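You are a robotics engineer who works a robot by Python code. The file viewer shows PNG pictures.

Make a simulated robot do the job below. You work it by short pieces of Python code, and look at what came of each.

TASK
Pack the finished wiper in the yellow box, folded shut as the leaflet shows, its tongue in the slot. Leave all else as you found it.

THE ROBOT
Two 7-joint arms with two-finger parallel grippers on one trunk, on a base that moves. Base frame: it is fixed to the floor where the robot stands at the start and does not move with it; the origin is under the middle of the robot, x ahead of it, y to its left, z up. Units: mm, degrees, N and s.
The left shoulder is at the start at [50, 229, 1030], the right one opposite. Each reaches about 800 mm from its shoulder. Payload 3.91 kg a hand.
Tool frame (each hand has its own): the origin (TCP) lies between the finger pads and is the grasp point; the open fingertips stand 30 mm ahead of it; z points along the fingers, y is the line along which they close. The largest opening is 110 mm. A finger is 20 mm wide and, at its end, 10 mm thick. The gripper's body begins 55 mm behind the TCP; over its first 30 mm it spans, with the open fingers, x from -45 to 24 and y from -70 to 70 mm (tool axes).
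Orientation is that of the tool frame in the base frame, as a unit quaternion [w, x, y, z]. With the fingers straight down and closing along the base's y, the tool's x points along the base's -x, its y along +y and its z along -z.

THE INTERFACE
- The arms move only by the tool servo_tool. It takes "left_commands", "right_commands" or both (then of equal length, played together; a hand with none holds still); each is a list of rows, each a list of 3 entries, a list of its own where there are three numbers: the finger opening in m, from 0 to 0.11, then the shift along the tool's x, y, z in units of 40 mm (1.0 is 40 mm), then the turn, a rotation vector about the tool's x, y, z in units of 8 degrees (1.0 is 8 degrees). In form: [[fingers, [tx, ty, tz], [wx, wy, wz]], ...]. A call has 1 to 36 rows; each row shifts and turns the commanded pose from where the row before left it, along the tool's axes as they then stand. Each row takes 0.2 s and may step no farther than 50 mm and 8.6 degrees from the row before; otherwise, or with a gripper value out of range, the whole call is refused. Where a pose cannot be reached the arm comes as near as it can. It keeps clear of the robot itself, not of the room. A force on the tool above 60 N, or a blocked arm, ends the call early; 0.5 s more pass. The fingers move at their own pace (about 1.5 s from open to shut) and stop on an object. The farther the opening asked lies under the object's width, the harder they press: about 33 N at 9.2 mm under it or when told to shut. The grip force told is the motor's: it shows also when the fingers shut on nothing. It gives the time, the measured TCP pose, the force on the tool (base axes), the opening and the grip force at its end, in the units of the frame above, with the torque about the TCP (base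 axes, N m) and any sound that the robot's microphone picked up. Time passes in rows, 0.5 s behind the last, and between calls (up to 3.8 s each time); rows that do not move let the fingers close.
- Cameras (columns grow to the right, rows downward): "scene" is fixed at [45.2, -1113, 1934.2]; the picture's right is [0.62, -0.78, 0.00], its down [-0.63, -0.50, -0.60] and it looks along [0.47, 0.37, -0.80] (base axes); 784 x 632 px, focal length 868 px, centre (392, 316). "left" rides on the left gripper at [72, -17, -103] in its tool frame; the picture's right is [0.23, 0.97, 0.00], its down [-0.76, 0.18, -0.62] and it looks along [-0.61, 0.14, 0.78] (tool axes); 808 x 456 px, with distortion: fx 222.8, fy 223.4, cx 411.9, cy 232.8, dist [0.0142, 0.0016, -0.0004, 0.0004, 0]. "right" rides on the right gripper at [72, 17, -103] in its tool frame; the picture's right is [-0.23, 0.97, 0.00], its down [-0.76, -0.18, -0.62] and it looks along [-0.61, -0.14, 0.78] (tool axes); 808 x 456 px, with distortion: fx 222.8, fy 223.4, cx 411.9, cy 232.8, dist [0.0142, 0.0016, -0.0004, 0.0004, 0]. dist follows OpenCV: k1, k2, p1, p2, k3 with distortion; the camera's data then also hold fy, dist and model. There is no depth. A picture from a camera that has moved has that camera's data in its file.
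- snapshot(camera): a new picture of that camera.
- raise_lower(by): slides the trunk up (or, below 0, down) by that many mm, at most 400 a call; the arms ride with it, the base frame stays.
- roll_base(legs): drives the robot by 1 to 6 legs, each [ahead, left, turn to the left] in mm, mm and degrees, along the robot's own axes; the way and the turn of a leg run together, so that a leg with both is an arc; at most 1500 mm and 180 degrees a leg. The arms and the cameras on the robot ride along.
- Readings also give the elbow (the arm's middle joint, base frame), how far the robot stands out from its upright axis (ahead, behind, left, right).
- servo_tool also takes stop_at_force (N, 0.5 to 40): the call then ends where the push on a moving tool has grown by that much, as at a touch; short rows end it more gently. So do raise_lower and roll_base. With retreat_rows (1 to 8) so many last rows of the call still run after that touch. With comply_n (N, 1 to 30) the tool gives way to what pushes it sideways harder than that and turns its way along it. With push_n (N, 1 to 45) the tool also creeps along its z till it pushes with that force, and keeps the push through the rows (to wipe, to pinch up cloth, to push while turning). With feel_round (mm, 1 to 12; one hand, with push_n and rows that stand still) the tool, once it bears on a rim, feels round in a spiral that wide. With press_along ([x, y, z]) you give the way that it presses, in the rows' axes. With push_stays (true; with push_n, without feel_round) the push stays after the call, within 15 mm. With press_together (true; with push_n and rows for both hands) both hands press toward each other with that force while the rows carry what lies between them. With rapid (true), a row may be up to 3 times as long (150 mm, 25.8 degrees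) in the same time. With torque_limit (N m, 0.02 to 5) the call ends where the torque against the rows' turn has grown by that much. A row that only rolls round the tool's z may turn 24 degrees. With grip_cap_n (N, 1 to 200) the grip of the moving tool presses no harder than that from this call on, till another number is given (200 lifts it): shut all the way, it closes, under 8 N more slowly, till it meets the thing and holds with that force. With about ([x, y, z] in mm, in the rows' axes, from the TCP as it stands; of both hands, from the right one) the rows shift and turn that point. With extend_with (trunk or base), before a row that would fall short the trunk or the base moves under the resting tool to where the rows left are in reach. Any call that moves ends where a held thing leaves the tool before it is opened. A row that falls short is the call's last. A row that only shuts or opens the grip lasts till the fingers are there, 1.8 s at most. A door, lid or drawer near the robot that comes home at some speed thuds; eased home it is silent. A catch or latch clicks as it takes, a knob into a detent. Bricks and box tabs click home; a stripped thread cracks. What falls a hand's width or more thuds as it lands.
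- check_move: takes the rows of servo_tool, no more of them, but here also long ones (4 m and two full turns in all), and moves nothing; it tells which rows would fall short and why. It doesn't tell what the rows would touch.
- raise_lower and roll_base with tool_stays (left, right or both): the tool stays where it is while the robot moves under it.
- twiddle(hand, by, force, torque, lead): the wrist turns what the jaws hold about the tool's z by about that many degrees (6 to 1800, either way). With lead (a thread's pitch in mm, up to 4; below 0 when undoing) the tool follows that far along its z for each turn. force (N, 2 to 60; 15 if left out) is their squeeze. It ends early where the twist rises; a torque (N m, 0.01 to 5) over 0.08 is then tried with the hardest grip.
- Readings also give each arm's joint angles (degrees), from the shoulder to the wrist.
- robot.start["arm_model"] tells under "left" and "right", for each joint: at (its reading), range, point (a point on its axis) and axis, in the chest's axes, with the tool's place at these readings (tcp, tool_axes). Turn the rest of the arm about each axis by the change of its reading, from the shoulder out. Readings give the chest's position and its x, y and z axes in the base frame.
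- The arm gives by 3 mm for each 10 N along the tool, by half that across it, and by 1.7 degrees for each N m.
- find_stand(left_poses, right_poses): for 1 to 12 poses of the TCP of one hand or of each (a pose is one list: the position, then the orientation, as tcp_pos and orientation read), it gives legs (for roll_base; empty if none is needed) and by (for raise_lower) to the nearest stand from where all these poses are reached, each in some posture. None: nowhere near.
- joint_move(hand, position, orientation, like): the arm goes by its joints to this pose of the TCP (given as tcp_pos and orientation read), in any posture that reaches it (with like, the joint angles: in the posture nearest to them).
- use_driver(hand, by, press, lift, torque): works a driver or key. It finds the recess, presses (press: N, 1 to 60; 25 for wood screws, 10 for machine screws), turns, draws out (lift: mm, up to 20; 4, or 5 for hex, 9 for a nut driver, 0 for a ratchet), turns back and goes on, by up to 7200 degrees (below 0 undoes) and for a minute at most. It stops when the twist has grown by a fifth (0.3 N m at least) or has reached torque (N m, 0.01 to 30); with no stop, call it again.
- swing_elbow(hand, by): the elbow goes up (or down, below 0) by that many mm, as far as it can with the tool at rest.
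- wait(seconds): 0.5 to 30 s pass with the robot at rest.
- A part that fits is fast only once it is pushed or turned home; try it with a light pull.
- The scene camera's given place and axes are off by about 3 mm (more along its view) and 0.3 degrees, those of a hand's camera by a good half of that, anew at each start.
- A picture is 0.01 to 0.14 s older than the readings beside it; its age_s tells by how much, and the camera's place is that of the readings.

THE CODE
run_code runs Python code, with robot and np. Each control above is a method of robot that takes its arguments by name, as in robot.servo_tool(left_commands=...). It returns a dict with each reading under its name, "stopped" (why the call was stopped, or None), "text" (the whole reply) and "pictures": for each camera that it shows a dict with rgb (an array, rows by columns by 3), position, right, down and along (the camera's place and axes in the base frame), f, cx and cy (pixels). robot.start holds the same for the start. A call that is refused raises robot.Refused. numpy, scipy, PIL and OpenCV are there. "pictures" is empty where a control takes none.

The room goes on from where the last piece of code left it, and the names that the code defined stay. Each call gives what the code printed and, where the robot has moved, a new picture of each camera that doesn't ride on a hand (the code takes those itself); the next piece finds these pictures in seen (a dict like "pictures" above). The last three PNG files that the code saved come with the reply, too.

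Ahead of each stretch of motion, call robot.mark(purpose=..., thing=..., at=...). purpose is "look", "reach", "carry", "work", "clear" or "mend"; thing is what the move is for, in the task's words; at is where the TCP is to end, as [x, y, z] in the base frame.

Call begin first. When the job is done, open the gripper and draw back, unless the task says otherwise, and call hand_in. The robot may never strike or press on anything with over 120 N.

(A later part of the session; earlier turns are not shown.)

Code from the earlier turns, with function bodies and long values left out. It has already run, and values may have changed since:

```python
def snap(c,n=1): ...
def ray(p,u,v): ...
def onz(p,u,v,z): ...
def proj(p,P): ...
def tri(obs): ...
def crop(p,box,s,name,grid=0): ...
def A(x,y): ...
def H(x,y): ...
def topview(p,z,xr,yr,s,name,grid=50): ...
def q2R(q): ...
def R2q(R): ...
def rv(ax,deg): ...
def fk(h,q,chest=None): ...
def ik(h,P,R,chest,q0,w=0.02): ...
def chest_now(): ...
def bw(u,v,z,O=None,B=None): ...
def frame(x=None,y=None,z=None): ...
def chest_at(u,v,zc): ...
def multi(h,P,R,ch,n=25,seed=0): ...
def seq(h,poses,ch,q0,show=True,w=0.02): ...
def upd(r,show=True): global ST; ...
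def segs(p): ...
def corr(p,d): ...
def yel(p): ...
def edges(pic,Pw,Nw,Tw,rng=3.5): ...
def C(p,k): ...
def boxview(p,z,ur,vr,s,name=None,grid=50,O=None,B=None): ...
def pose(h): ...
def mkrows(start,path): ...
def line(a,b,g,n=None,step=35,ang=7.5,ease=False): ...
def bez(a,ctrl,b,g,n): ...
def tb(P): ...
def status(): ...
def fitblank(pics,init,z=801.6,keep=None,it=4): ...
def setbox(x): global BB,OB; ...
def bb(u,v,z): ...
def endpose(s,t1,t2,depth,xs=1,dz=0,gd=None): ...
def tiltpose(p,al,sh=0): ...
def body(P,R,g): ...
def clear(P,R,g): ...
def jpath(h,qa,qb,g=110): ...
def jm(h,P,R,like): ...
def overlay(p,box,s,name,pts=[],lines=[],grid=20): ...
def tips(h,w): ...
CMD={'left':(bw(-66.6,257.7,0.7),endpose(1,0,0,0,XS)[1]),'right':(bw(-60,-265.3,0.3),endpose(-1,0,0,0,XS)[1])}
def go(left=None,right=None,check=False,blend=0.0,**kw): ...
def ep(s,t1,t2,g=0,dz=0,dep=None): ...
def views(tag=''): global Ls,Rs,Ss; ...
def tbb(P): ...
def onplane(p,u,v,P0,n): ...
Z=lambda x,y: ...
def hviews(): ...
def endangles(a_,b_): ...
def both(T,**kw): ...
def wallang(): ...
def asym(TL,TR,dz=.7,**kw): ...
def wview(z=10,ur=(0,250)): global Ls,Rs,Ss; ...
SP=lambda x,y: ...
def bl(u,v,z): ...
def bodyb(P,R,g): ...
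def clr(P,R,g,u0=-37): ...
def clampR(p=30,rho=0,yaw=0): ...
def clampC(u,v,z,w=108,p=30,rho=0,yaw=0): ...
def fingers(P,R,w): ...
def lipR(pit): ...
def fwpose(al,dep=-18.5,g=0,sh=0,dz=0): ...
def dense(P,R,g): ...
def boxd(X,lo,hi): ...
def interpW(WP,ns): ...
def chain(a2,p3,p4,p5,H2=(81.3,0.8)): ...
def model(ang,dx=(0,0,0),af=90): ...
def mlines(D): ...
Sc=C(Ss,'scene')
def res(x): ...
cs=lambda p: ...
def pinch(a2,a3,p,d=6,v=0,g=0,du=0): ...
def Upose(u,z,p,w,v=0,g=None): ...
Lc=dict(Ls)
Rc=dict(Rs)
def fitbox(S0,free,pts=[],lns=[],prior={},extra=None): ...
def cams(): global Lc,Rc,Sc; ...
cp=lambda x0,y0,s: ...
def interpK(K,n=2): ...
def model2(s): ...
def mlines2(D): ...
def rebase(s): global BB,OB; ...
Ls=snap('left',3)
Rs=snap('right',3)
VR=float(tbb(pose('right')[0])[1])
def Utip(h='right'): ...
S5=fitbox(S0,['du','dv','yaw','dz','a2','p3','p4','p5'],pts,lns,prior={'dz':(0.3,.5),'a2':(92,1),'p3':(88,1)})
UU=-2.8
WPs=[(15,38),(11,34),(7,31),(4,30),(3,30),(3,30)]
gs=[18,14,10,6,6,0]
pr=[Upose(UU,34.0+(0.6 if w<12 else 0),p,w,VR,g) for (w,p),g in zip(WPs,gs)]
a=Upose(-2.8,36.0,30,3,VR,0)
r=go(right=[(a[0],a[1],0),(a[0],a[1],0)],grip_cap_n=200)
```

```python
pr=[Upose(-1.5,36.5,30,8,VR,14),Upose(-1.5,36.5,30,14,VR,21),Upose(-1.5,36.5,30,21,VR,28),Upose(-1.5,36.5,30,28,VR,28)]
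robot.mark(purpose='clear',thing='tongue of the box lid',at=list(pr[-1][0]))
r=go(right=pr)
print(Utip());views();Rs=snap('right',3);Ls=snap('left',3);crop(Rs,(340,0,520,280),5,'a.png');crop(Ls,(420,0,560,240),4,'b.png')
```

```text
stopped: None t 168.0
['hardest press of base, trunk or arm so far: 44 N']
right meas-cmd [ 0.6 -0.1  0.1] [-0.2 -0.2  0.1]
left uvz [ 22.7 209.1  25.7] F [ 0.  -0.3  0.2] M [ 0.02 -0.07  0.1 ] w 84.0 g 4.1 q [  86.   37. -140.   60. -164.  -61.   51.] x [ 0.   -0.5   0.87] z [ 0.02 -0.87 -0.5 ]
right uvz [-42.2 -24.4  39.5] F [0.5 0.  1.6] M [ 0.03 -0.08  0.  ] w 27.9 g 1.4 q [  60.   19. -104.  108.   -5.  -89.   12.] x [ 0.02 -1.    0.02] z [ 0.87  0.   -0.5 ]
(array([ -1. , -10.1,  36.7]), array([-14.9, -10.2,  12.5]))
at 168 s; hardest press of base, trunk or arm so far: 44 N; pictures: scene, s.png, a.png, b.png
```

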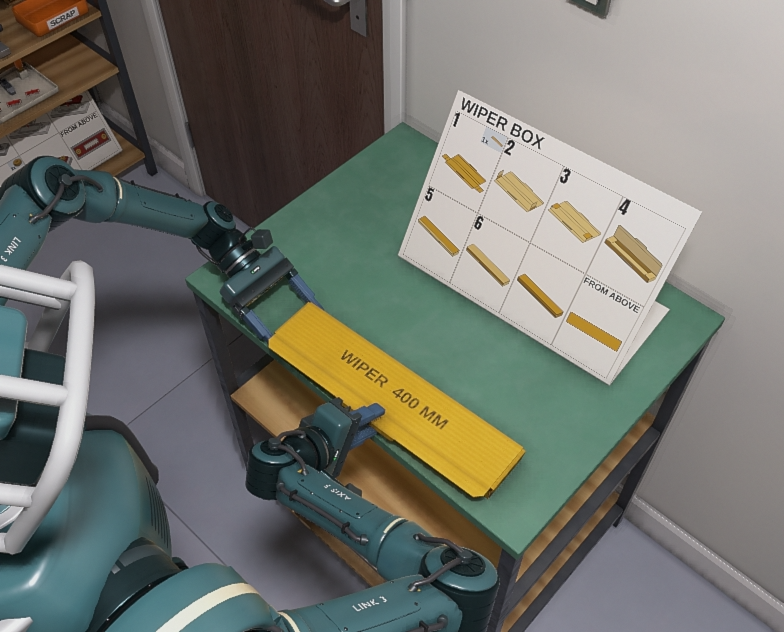

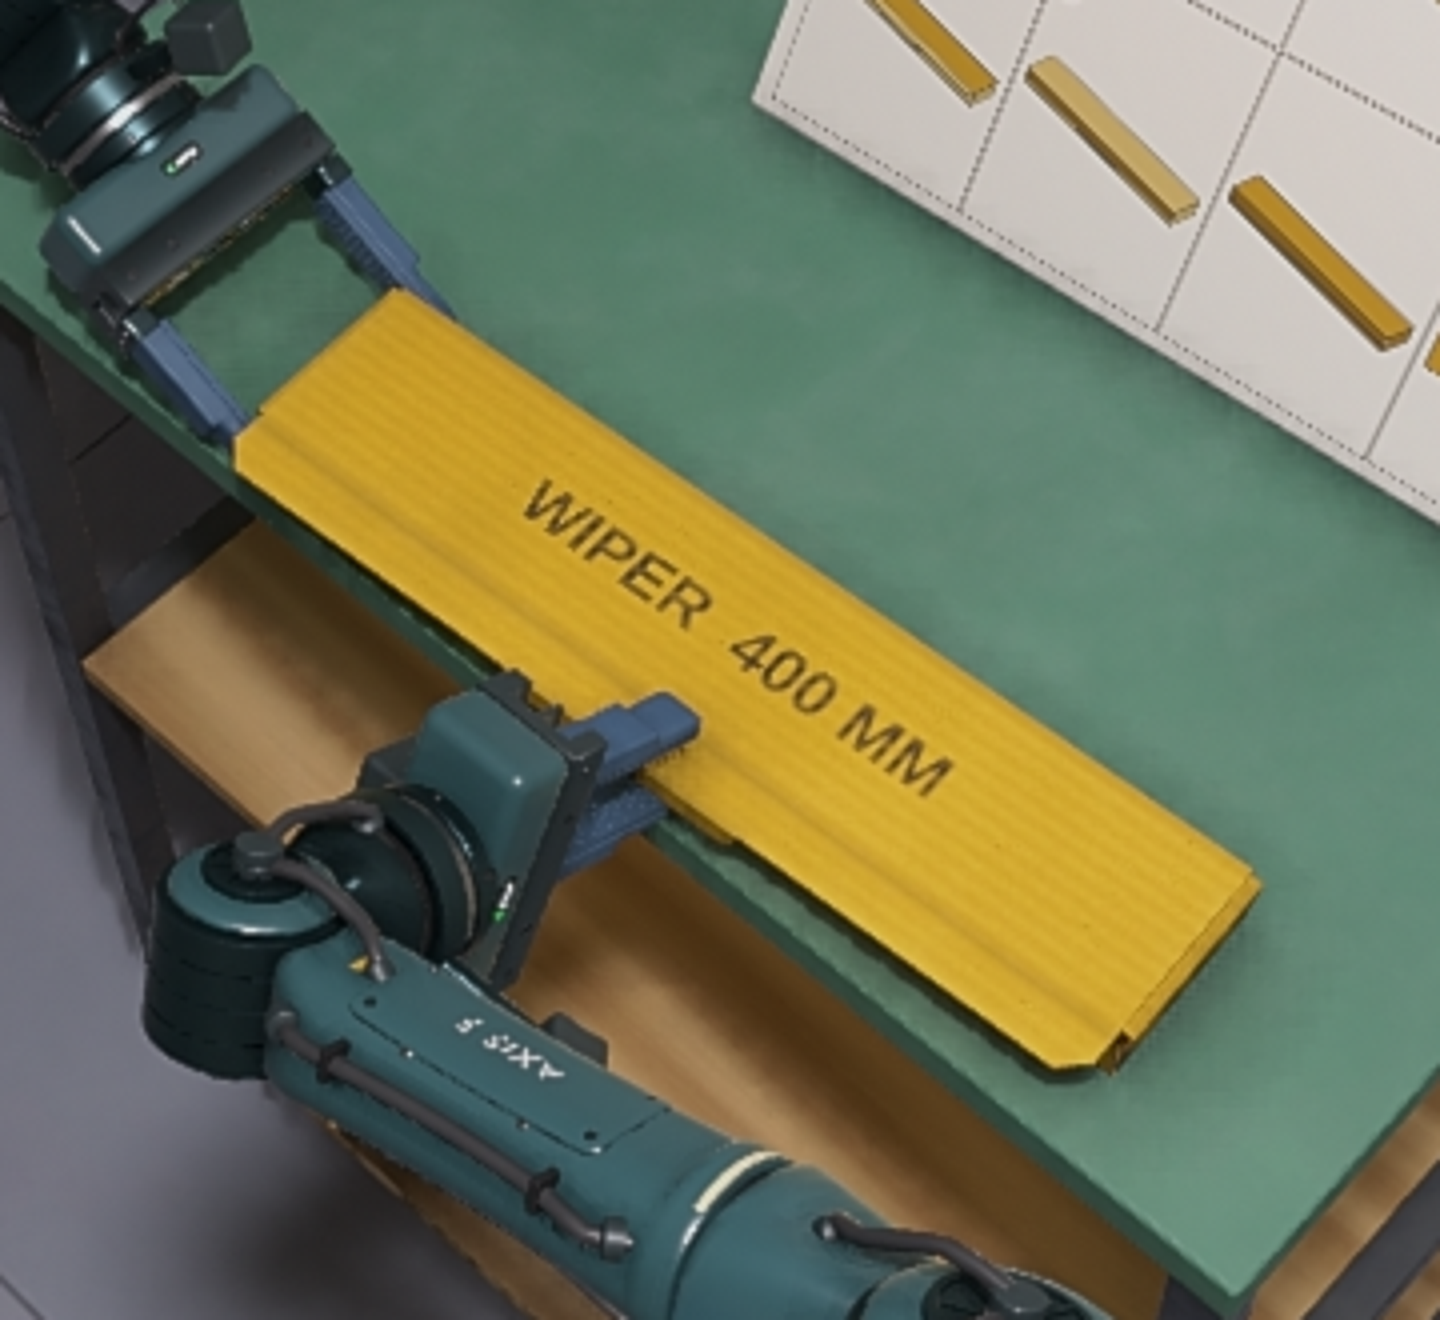

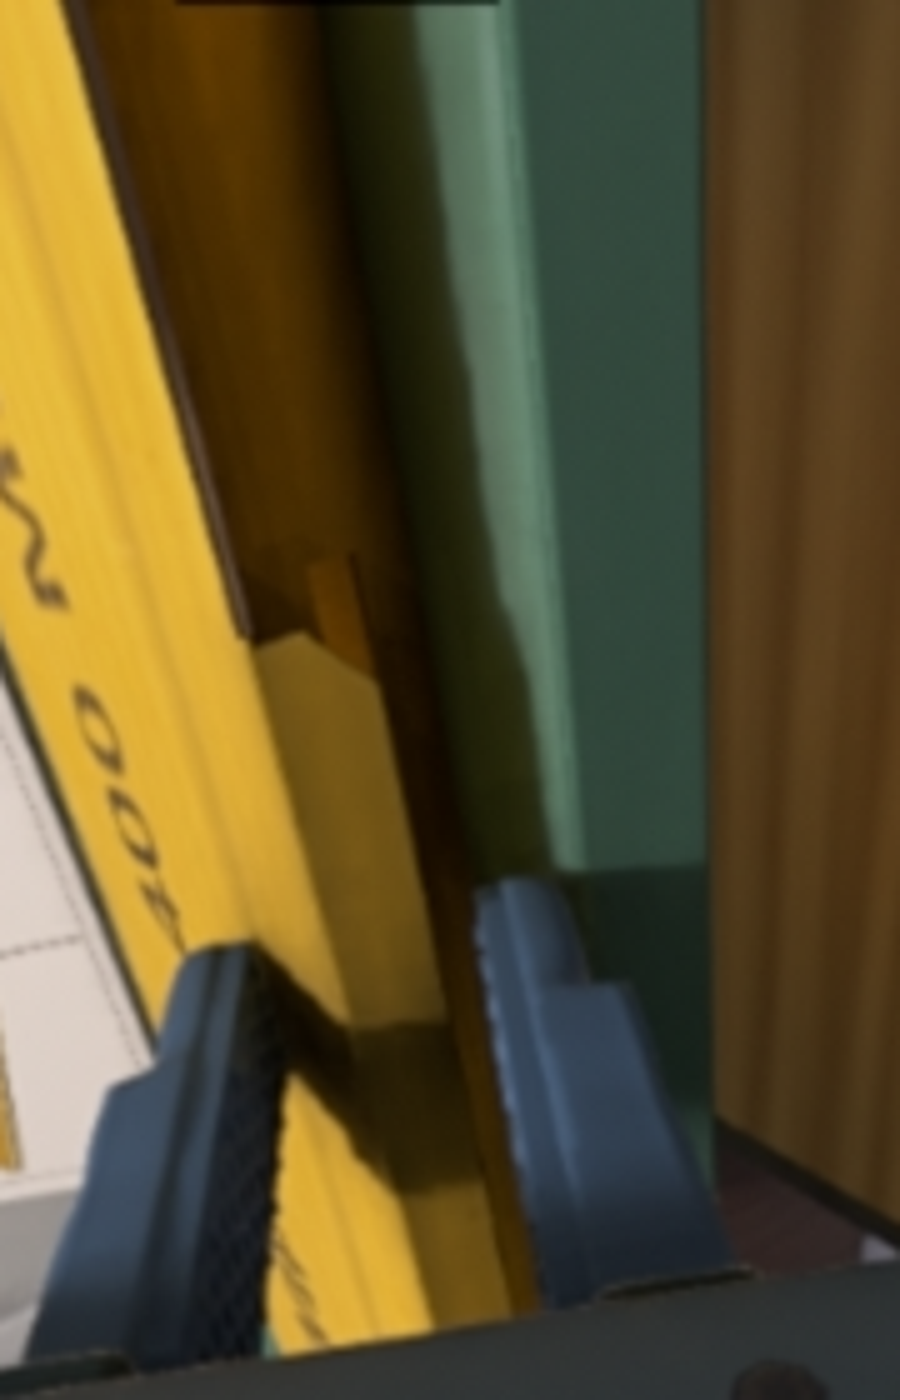

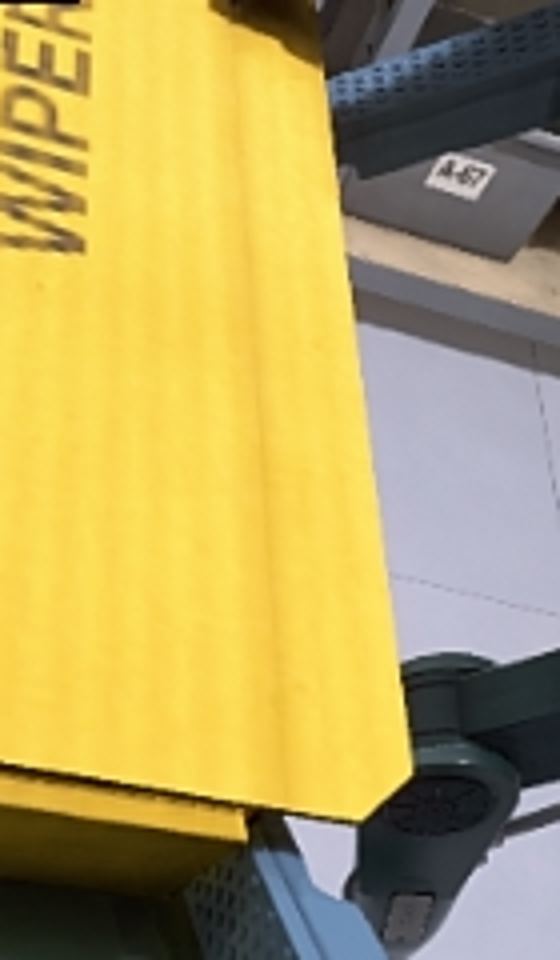

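```python
cams();R_=cp(340,0,5);C_=cp(420,0,4)
pts=[(Sc,'H3L',SP(398,288),.7),(Sc,'chL',SP(236,436),.7),(Sc,'H5L',SP(235,467),.7),(Sc,'tbR',SP(741,837),.5),(Sc,'H5R',SP(1049,1065),.7),(Sc,'chR',SP(1093,1063),.7),(Sc,'H3R',SP(1255,870),.7),(Sc,'H1R',SP(1110,1072),.5),
(Lc,'H4L',C_(290,812),.4),(Lc,'chL',C_(362,822),.4),(Lc,'H5L',C_(412,774),.4),
(Rc,'tbR',R_(250,645),.4),(Rc,'ttR',R_(378,682),.4),(Rc,'s0R',R_(353,552),.5),(Rc,'s1R',R_(305,568),.4)]
lns=[(Lc,('H5L','H5R'),C_(348,250),.5),(Lc,('H4L','H4R'),C_(256,300),.3),(Rc,('H5L','H5R'),R_(72,5),.4),(Rc,('H5L','H5R'),R_(345,1000),.4),(Rc,('H5L','H5R'),R_(432,1320),.4),(Rc,('H4L','H4R'),R_(50,260),.3),(Rc,('H4L','H4R'),R_(232,850),.3),(Rc,('ttL','ttR'),R_(443,1010),.6),(Rc,('ttL','ttR'),R_(513,1310),.6),(Rc,('H1L','H1R'),R_(322,10),.2),(Rc,('H1L','H1R'),R_(425,620),.2)]
S0=dict(S5);S0.update(a2=92,p3=88,p4=0,p5=90,af=92)
S6=fitbox(S0,['du','dv','yaw','dz','a2','p3','p4','p5','af'],pts,lns,prior={'dz':(0.3,.5),'a2':(92,1),'p3':(88,1),'af':(92,1.5)})
D=model2(S6)
for k in ['H1','H3','H4','H5','tt','s0','s1']: print(k,((tbb(D[k+'L'])+tbb(D[k+'R']))/2).round(1))
P,R=pose('right');tp=[(np.array([P+R@np.array([x,s*14,30]) for x in(10,-10) for s in(1,-1)]),(0,255,0))]
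overlay(Rc,(340,0,520,280),5,'a.png',pts=tp,lines=mlines(D),grid=0);overlay(Sc,(365,420,405,450),20,'b.png',lines=mlines(D)[:4],grid=0)
```

```text
{'du': (3.7, 0.7), 'dv': (-1.3, 0.5), 'yaw': (1.2, 0.2), 'dz': (0.5, 0.4), 'a2': (91.8, 0.8), 'p3': (87.6, 0.8), 'p4': (2.1, 3.9), 'p5': (86.8, 9.0), 'af': (92.1, 1.5)}
[ 0.8  0.3 -0.4  0.7 -0.2  0.5 -0.7 -0.2  1.   0.6  0.5  0.2  0.1  0.3  0.4  0.6 -0.6  0.1 -0.1  0.4  0.2  0.5 -0.3  1.1 -0.6 -0.9  0.5  0.4  0.3  0.4  0.3
  0.5  0.6  0.2 -0.2  0.4  0.1 -0.5 -0.2  0.4  0.   0.4 -0.2 -0.4  0.1]
H1 [ 2.1 -2.2  1.3]
H3 [83.9 -0.4 35.3]
H4 [-0.5 -2.2 36.1]
H5 [-22.9  -2.7  35.6]
tt [-23.3  -2.7  22.8]
s0 [ 2.4 -2.2  8.5]
s1 [ 2.6 -2.1 15.3]
at 168 s; hardest press of base, trunk or arm so far: 44 N; pictures: a.png, b.png
```

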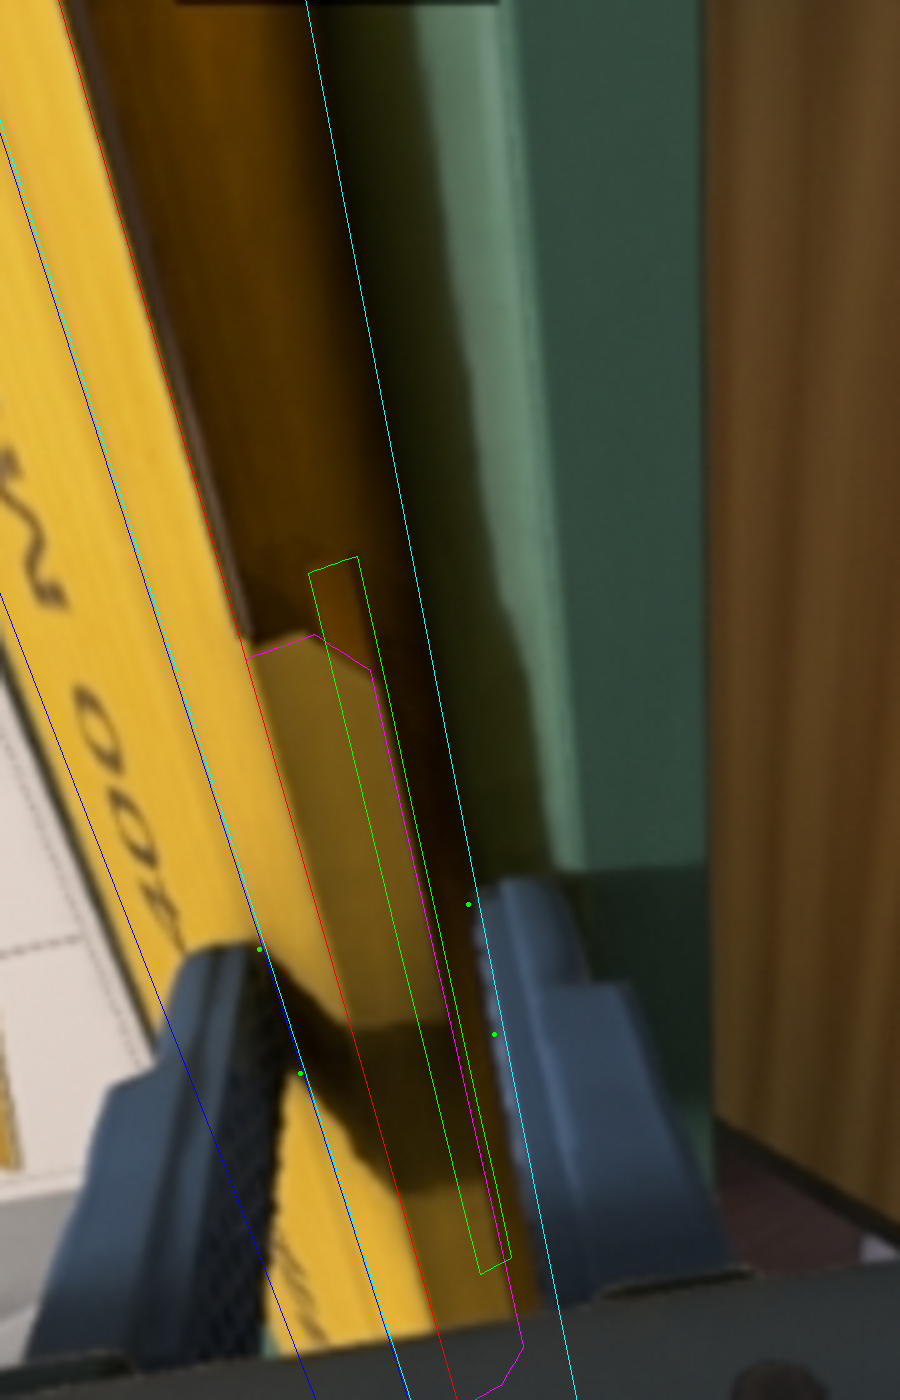

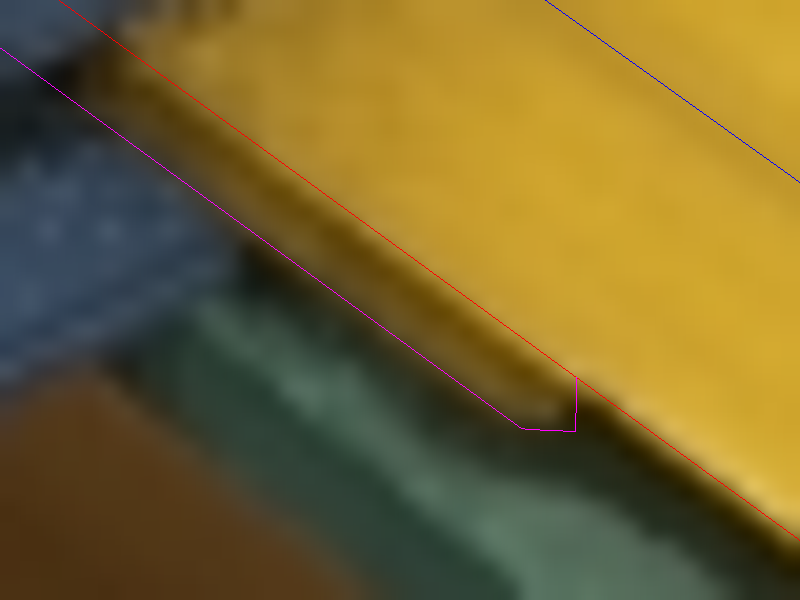

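```python
S6=rebase(S6);print(Utip());VR=float(tbb(pose('right')[0])[1])
UU=-5.0
pr=[Upose(UU,37,31,21,VR,28),Upose(UU,37,31,14,VR,21),Upose(UU,37.2,30,7,VR,14),Upose(UU,37.2,30,3,VR,14),Upose(UU,37.2,30,3,VR,0)]
robot.mark(purpose='work',thing='tongue of the box lid',at=list(pr[-1][0]))
r=go(right=pr)
print(Utip());views();crop(Rs,(340,0,520,280),5,'a.png');crop(Ls,(420,0,560,240),4,'b.png')
```

```text
(array([-4.9, -7.9, 36.7]), array([-18.7,  -7.7,  12.5]))
stopped: None t 174.2
['hardest press of base, trunk or arm so far: 44 N']
right meas-cmd [ 1.  -0.9 -0.7] [ 0.1 -0.4  0.3]
left uvz [ 23.  208.8  25.7] F [ 0.4 -1.9 -0.3] M [ 0.01 -0.03  0.2 ] w 84.0 g 4.4 q [  86.   37. -140.   60. -164.  -61.   51.] x [ 0.   -0.5   0.86] z [ 0.02 -0.86 -0.5 ]
right uvz [-35.1 -24.9  50.2] F [0.4 0.8 2.8] M [ 0.1  -0.16  0.06] w 6.9 g 7.3 q [  61.   20. -103.  108.   -4.  -89.   11.] x [ 0.02 -1.    0.03] z [ 0.87  0.01 -0.49]
(array([-3. , -8.6, 38.4]), array([-6.4, -8.6, 32.4]))
at 174 s; hardest press of base, trunk or arm so far: 44 N; pictures: scene, s.png, a.png, b.png
```

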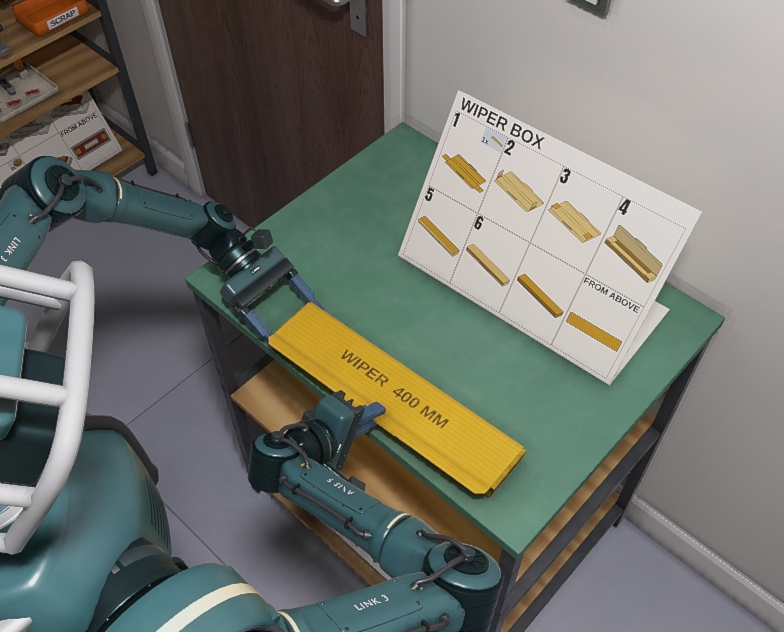

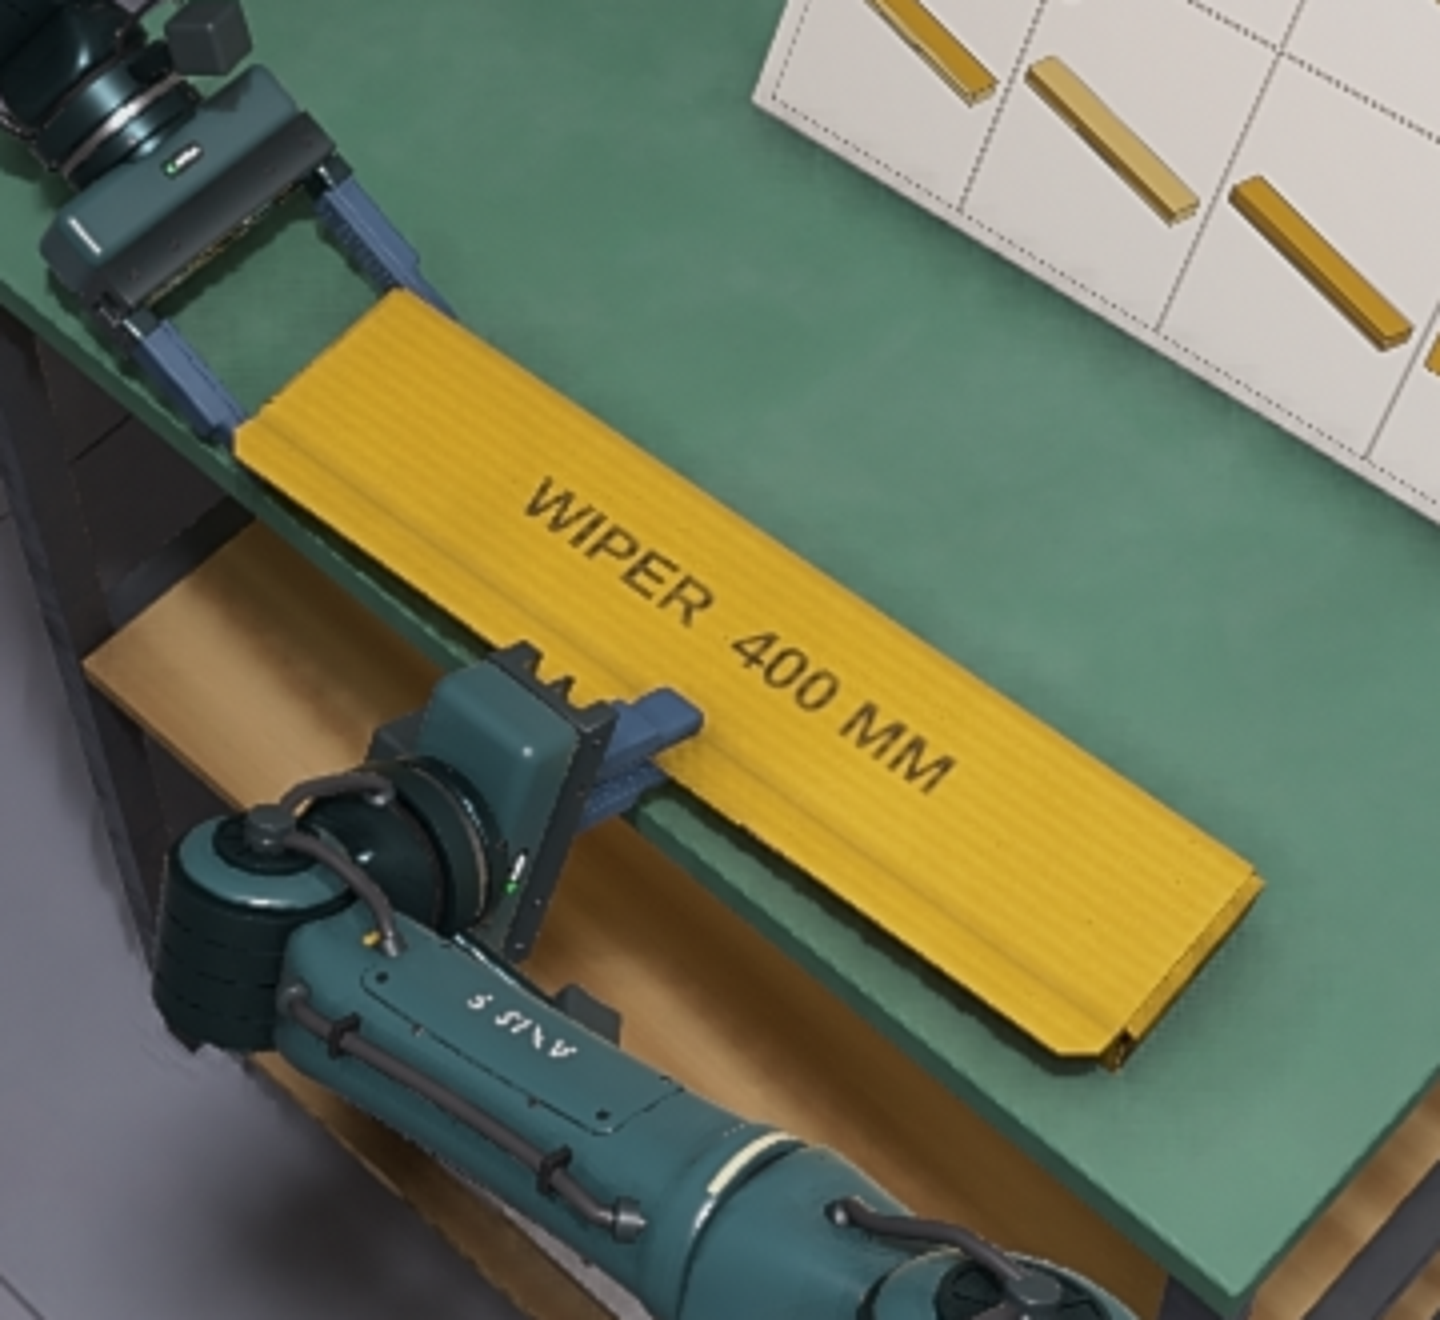

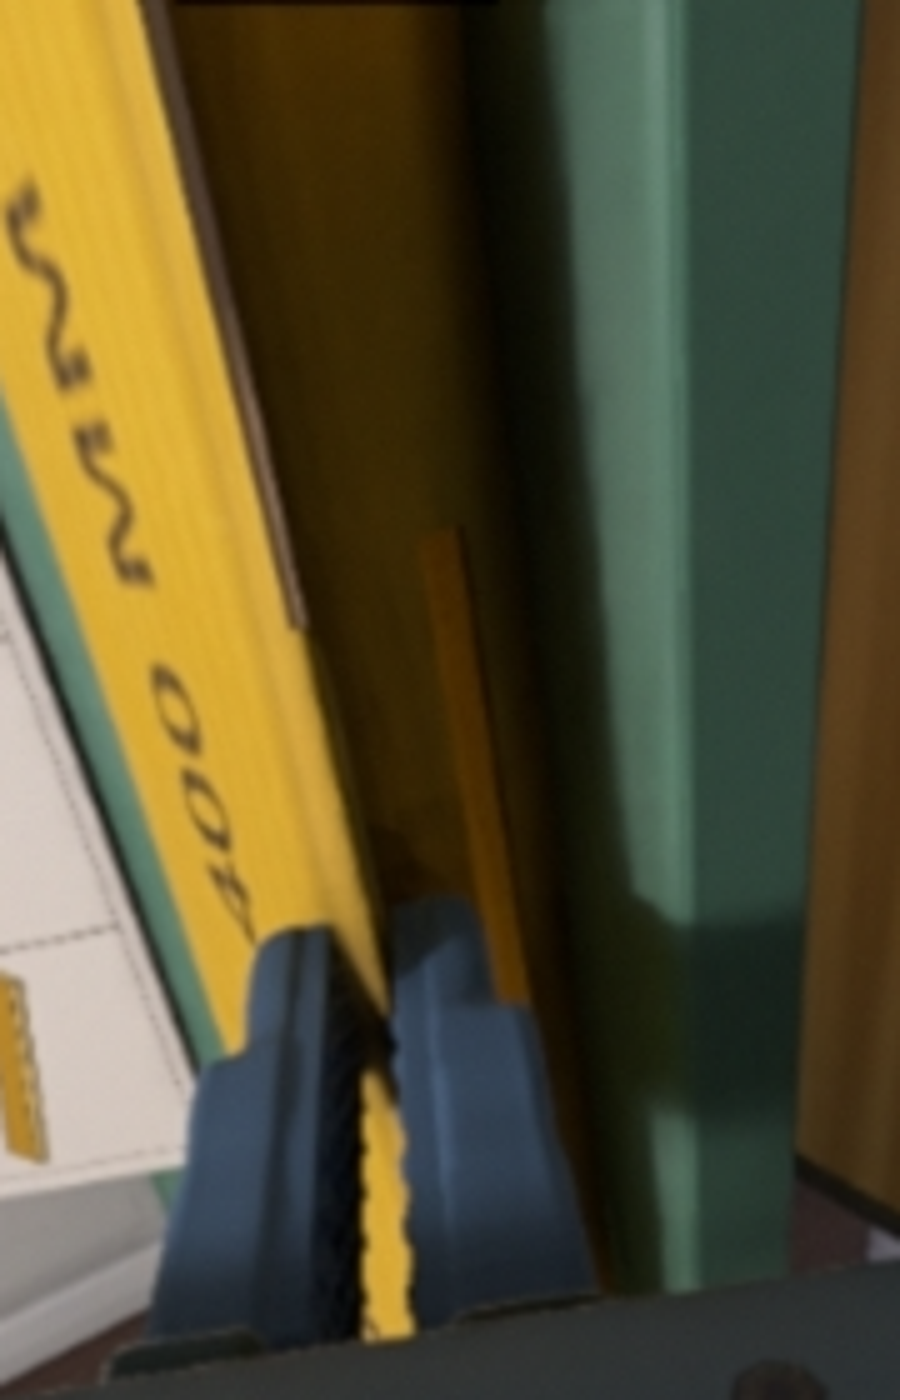

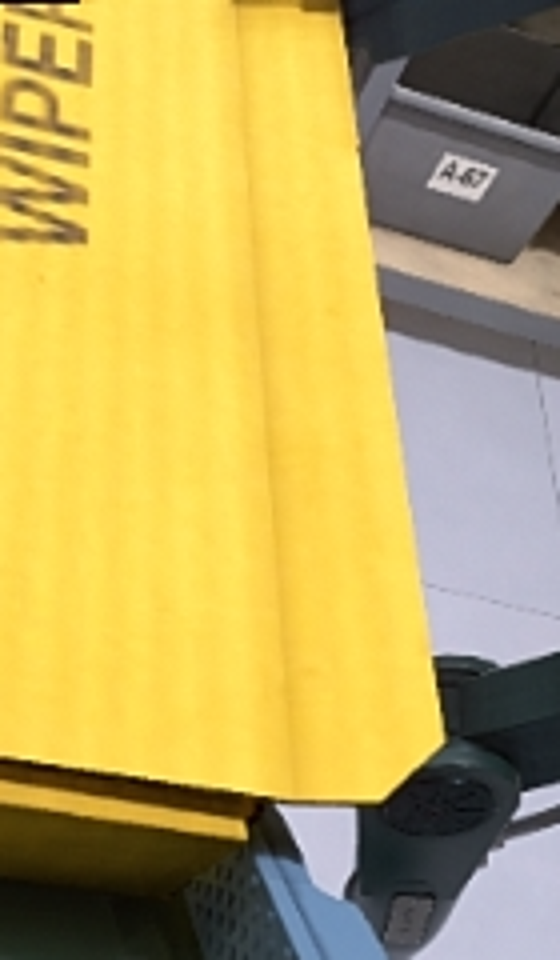

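```python
pr=[Upose(-5,37.2,26,3,VR,3.1),Upose(-5,37.2,22,3,VR,3.1),Upose(-5,37.2,22,3,VR,3.1)]
robot.mark(purpose='work',thing='tongue of the box lid',at=list(pr[-1][0]))
r=go(right=pr)
print(Utip());views();crop(Rs,(340,0,520,280),5,'a.png');crop(Ls,(420,0,560,240),4,'b.png')
```

```text
stopped: stopped in row 3 (right hand): the held thing left the tool; the commanded pose is now the measured one t 175.7
['hardest press of base, trunk or arm so far: 44 N']
right meas-cmd [0. 0. 0.] [0. 0. 0.]
left uvz [ 22.9 208.8  25.7] F [-0.1 -2.5  0.5] M [-0.05 -0.07  0.07] w 84.0 g 3.3 q [  86.   36. -140.   59. -164.  -61.   51.] x [ 0.   -0.5   0.87] z [ 0.01 -0.87 -0.5 ]
right uvz [-38.2 -24.4  46.6] F [-0.5  0.3  1.9] M [ 0.   -0.15  0.02] w 5.1 g 6.7 q [  60.   18. -108.  106.  -14.  -91.   16.] x [ 0.02 -1.    0.02] z [ 0.93  0.01 -0.36]
(array([-4.9, -7.9, 38.1]), array([-6.8, -7.9, 33.3]))
at 176 s; hardest press of base, trunk or arm so far: 44 N; pictures: scene, s.png, a.png, b.png
```

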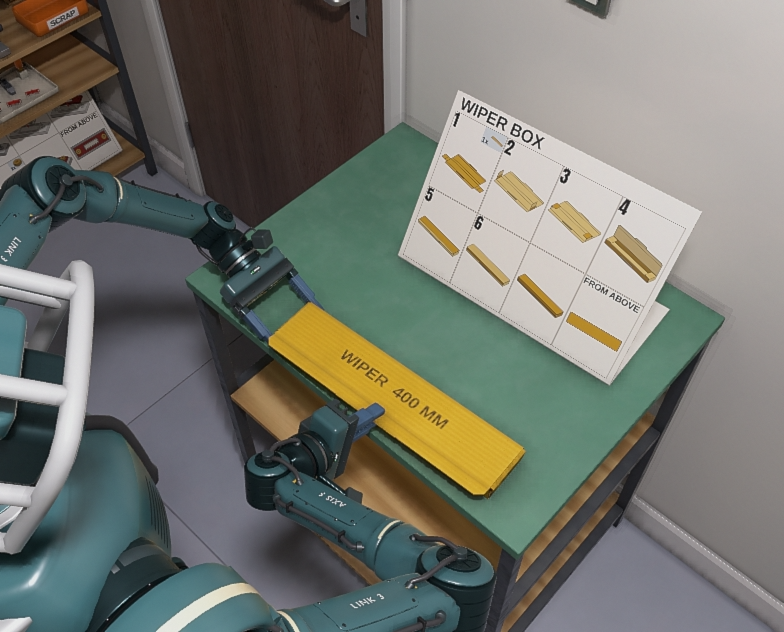

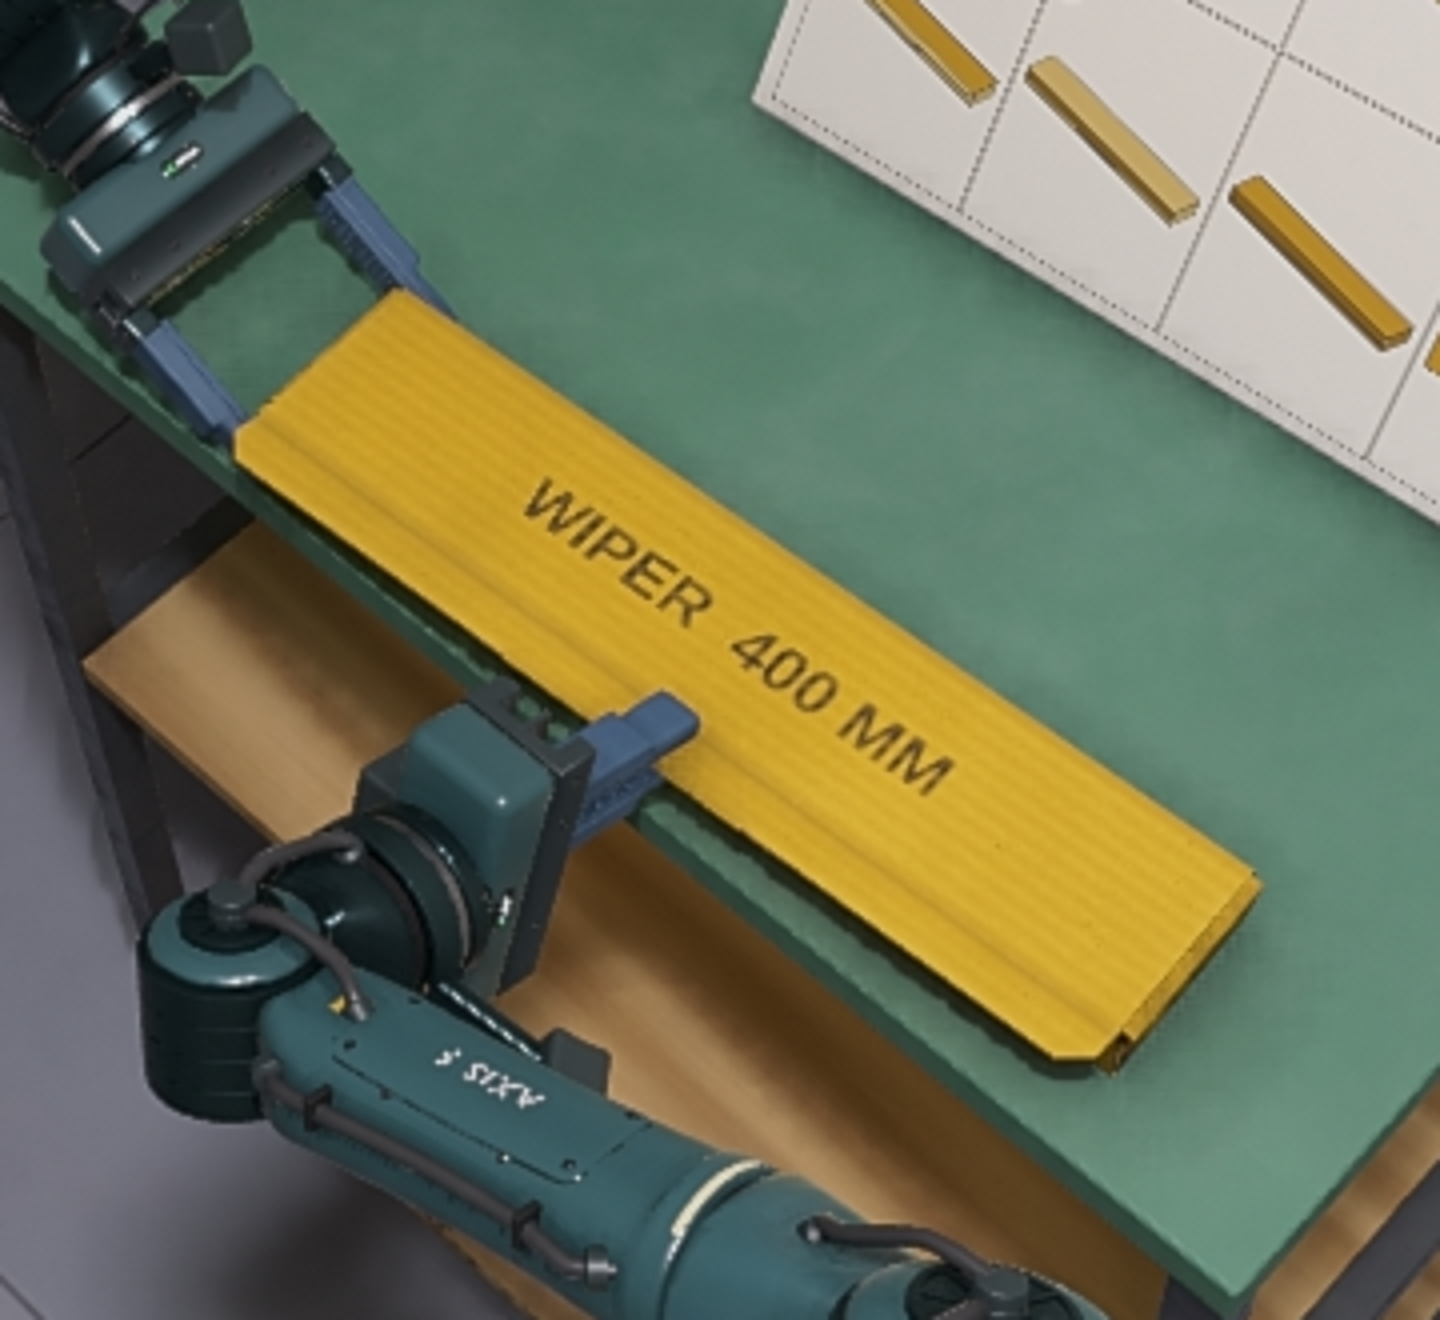

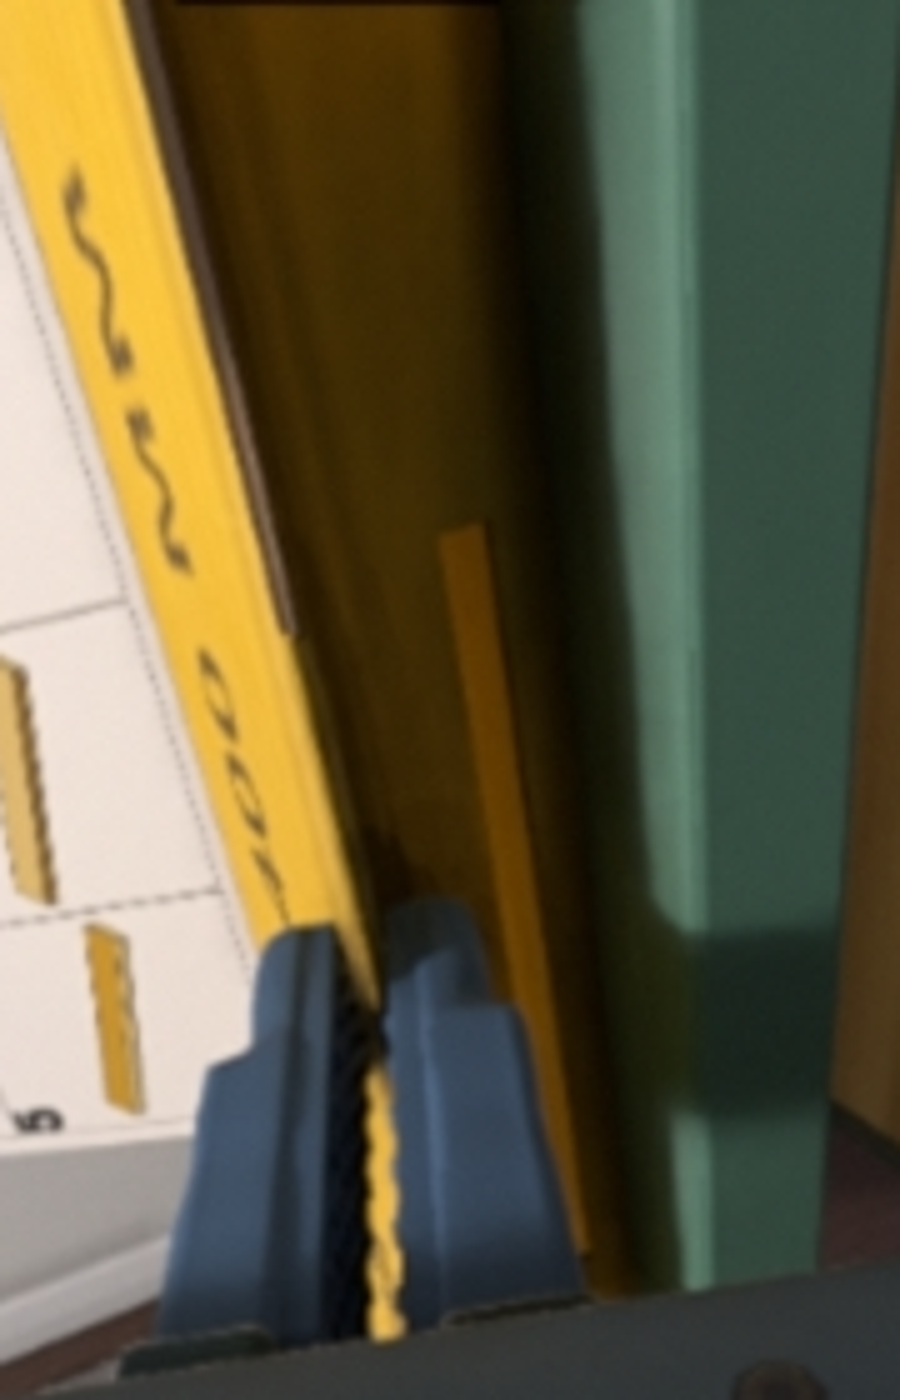

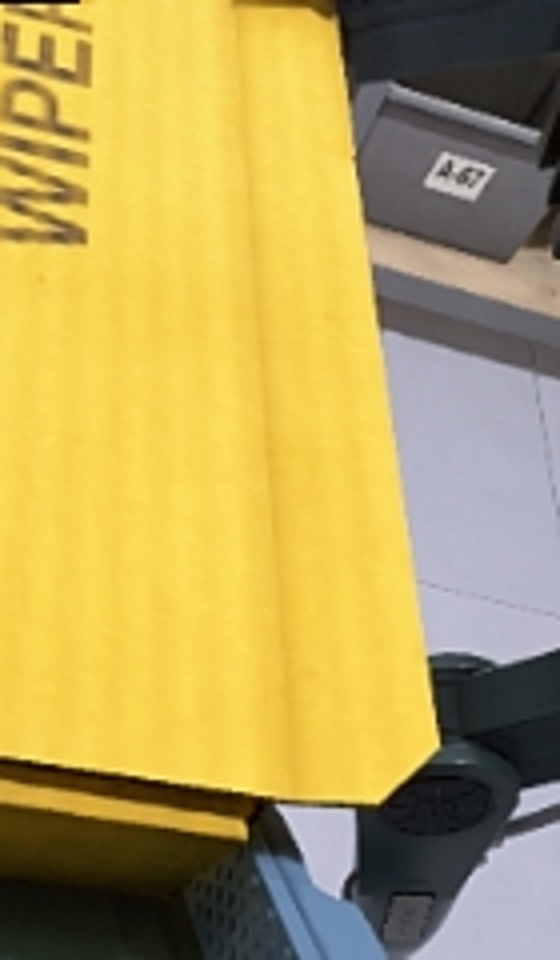

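```python
CMD['left']=pose('left')
a=CMD['right']
robot.mark(purpose='work',thing='tongue of the box lid',at=list(a[0]))
r=go(right=[(a[0],a[1],0)])
pr=[Upose(-5,37.5,23,6,VR,13),Upose(-5,37.5,26,13,VR,21),Upose(-4.7,37.5,30,21,VR,29),Upose(-4.5,37.5,34,29,VR,33),Upose(-4.5,37.5,37,33,VR,33)]
robot.mark(purpose='clear',thing='tongue of the box lid',at=list(pr[-1][0]))
r=go(right=pr)
print(Utip());views();Rs=snap('right',3);Ls=snap('left',3);crop(Rs,(340,0,520,280),5,'a.png');crop(Ls,(420,0,560,240),4,'b.png')
```

```text
stopped: None t 180.9
['hardest press of base, trunk or arm so far: 44 N']
right meas-cmd [-0.   0.2  0.1] [0. 0. 0.]
left uvz [ 22.8 209.   25.7] F [ 1.  -0.2 -0.2] M [-0.01 -0.05  0.08] w 84.0 g 3.7 q [  86.   36. -140.   59. -164.  -61.   51.] x [ 0.   -0.5   0.87] z [ 0.01 -0.87 -0.5 ]
right uvz [-38.2 -24.2  46.7] F [-1.3 -0.3  2.4] M [ 0.04 -0.12  0.01] w 4.9 g 6.5 q [  60.   18. -108.  106.  -14.  -91.   16.] x [ 0.02 -1.    0.02] z [ 0.93  0.01 -0.36]
stopped: None t 182.3
['hardest press of base, trunk or arm so far: 44 N']
right meas-cmd [0.9 0.5 0.9] [-0.2  0.3 -0. ]
left uvz [ 22.8 209.2  25.7] F [-0.3 -0.1  0.2] M [-0.02 -0.07  0.17] w 84.0 g 3.7 q [  86.   37. -140.   59. -164.  -61.   51.] x [ 0.   -0.5   0.87] z [ 0.02 -0.87 -0.5 ]
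right uvz [-41.9 -24.   43.3] F [0.1 1.1 1.1] M [ 0.03 -0.06 -0.01] w 33.6 g 0.8 q [  62.   20. -101.  109.    5.  -88.    8.] x [ 0.02 -1.    0.04] z [ 0.8  -0.01 -0.6 ]
(array([-3.5, -7.5, 38.5]), array([-23.9,  -7.6,  11.8]))
at 182 s; hardest press of base, trunk or arm so far: 44 N; pictures: scene, s.png, a.png, b.png
```

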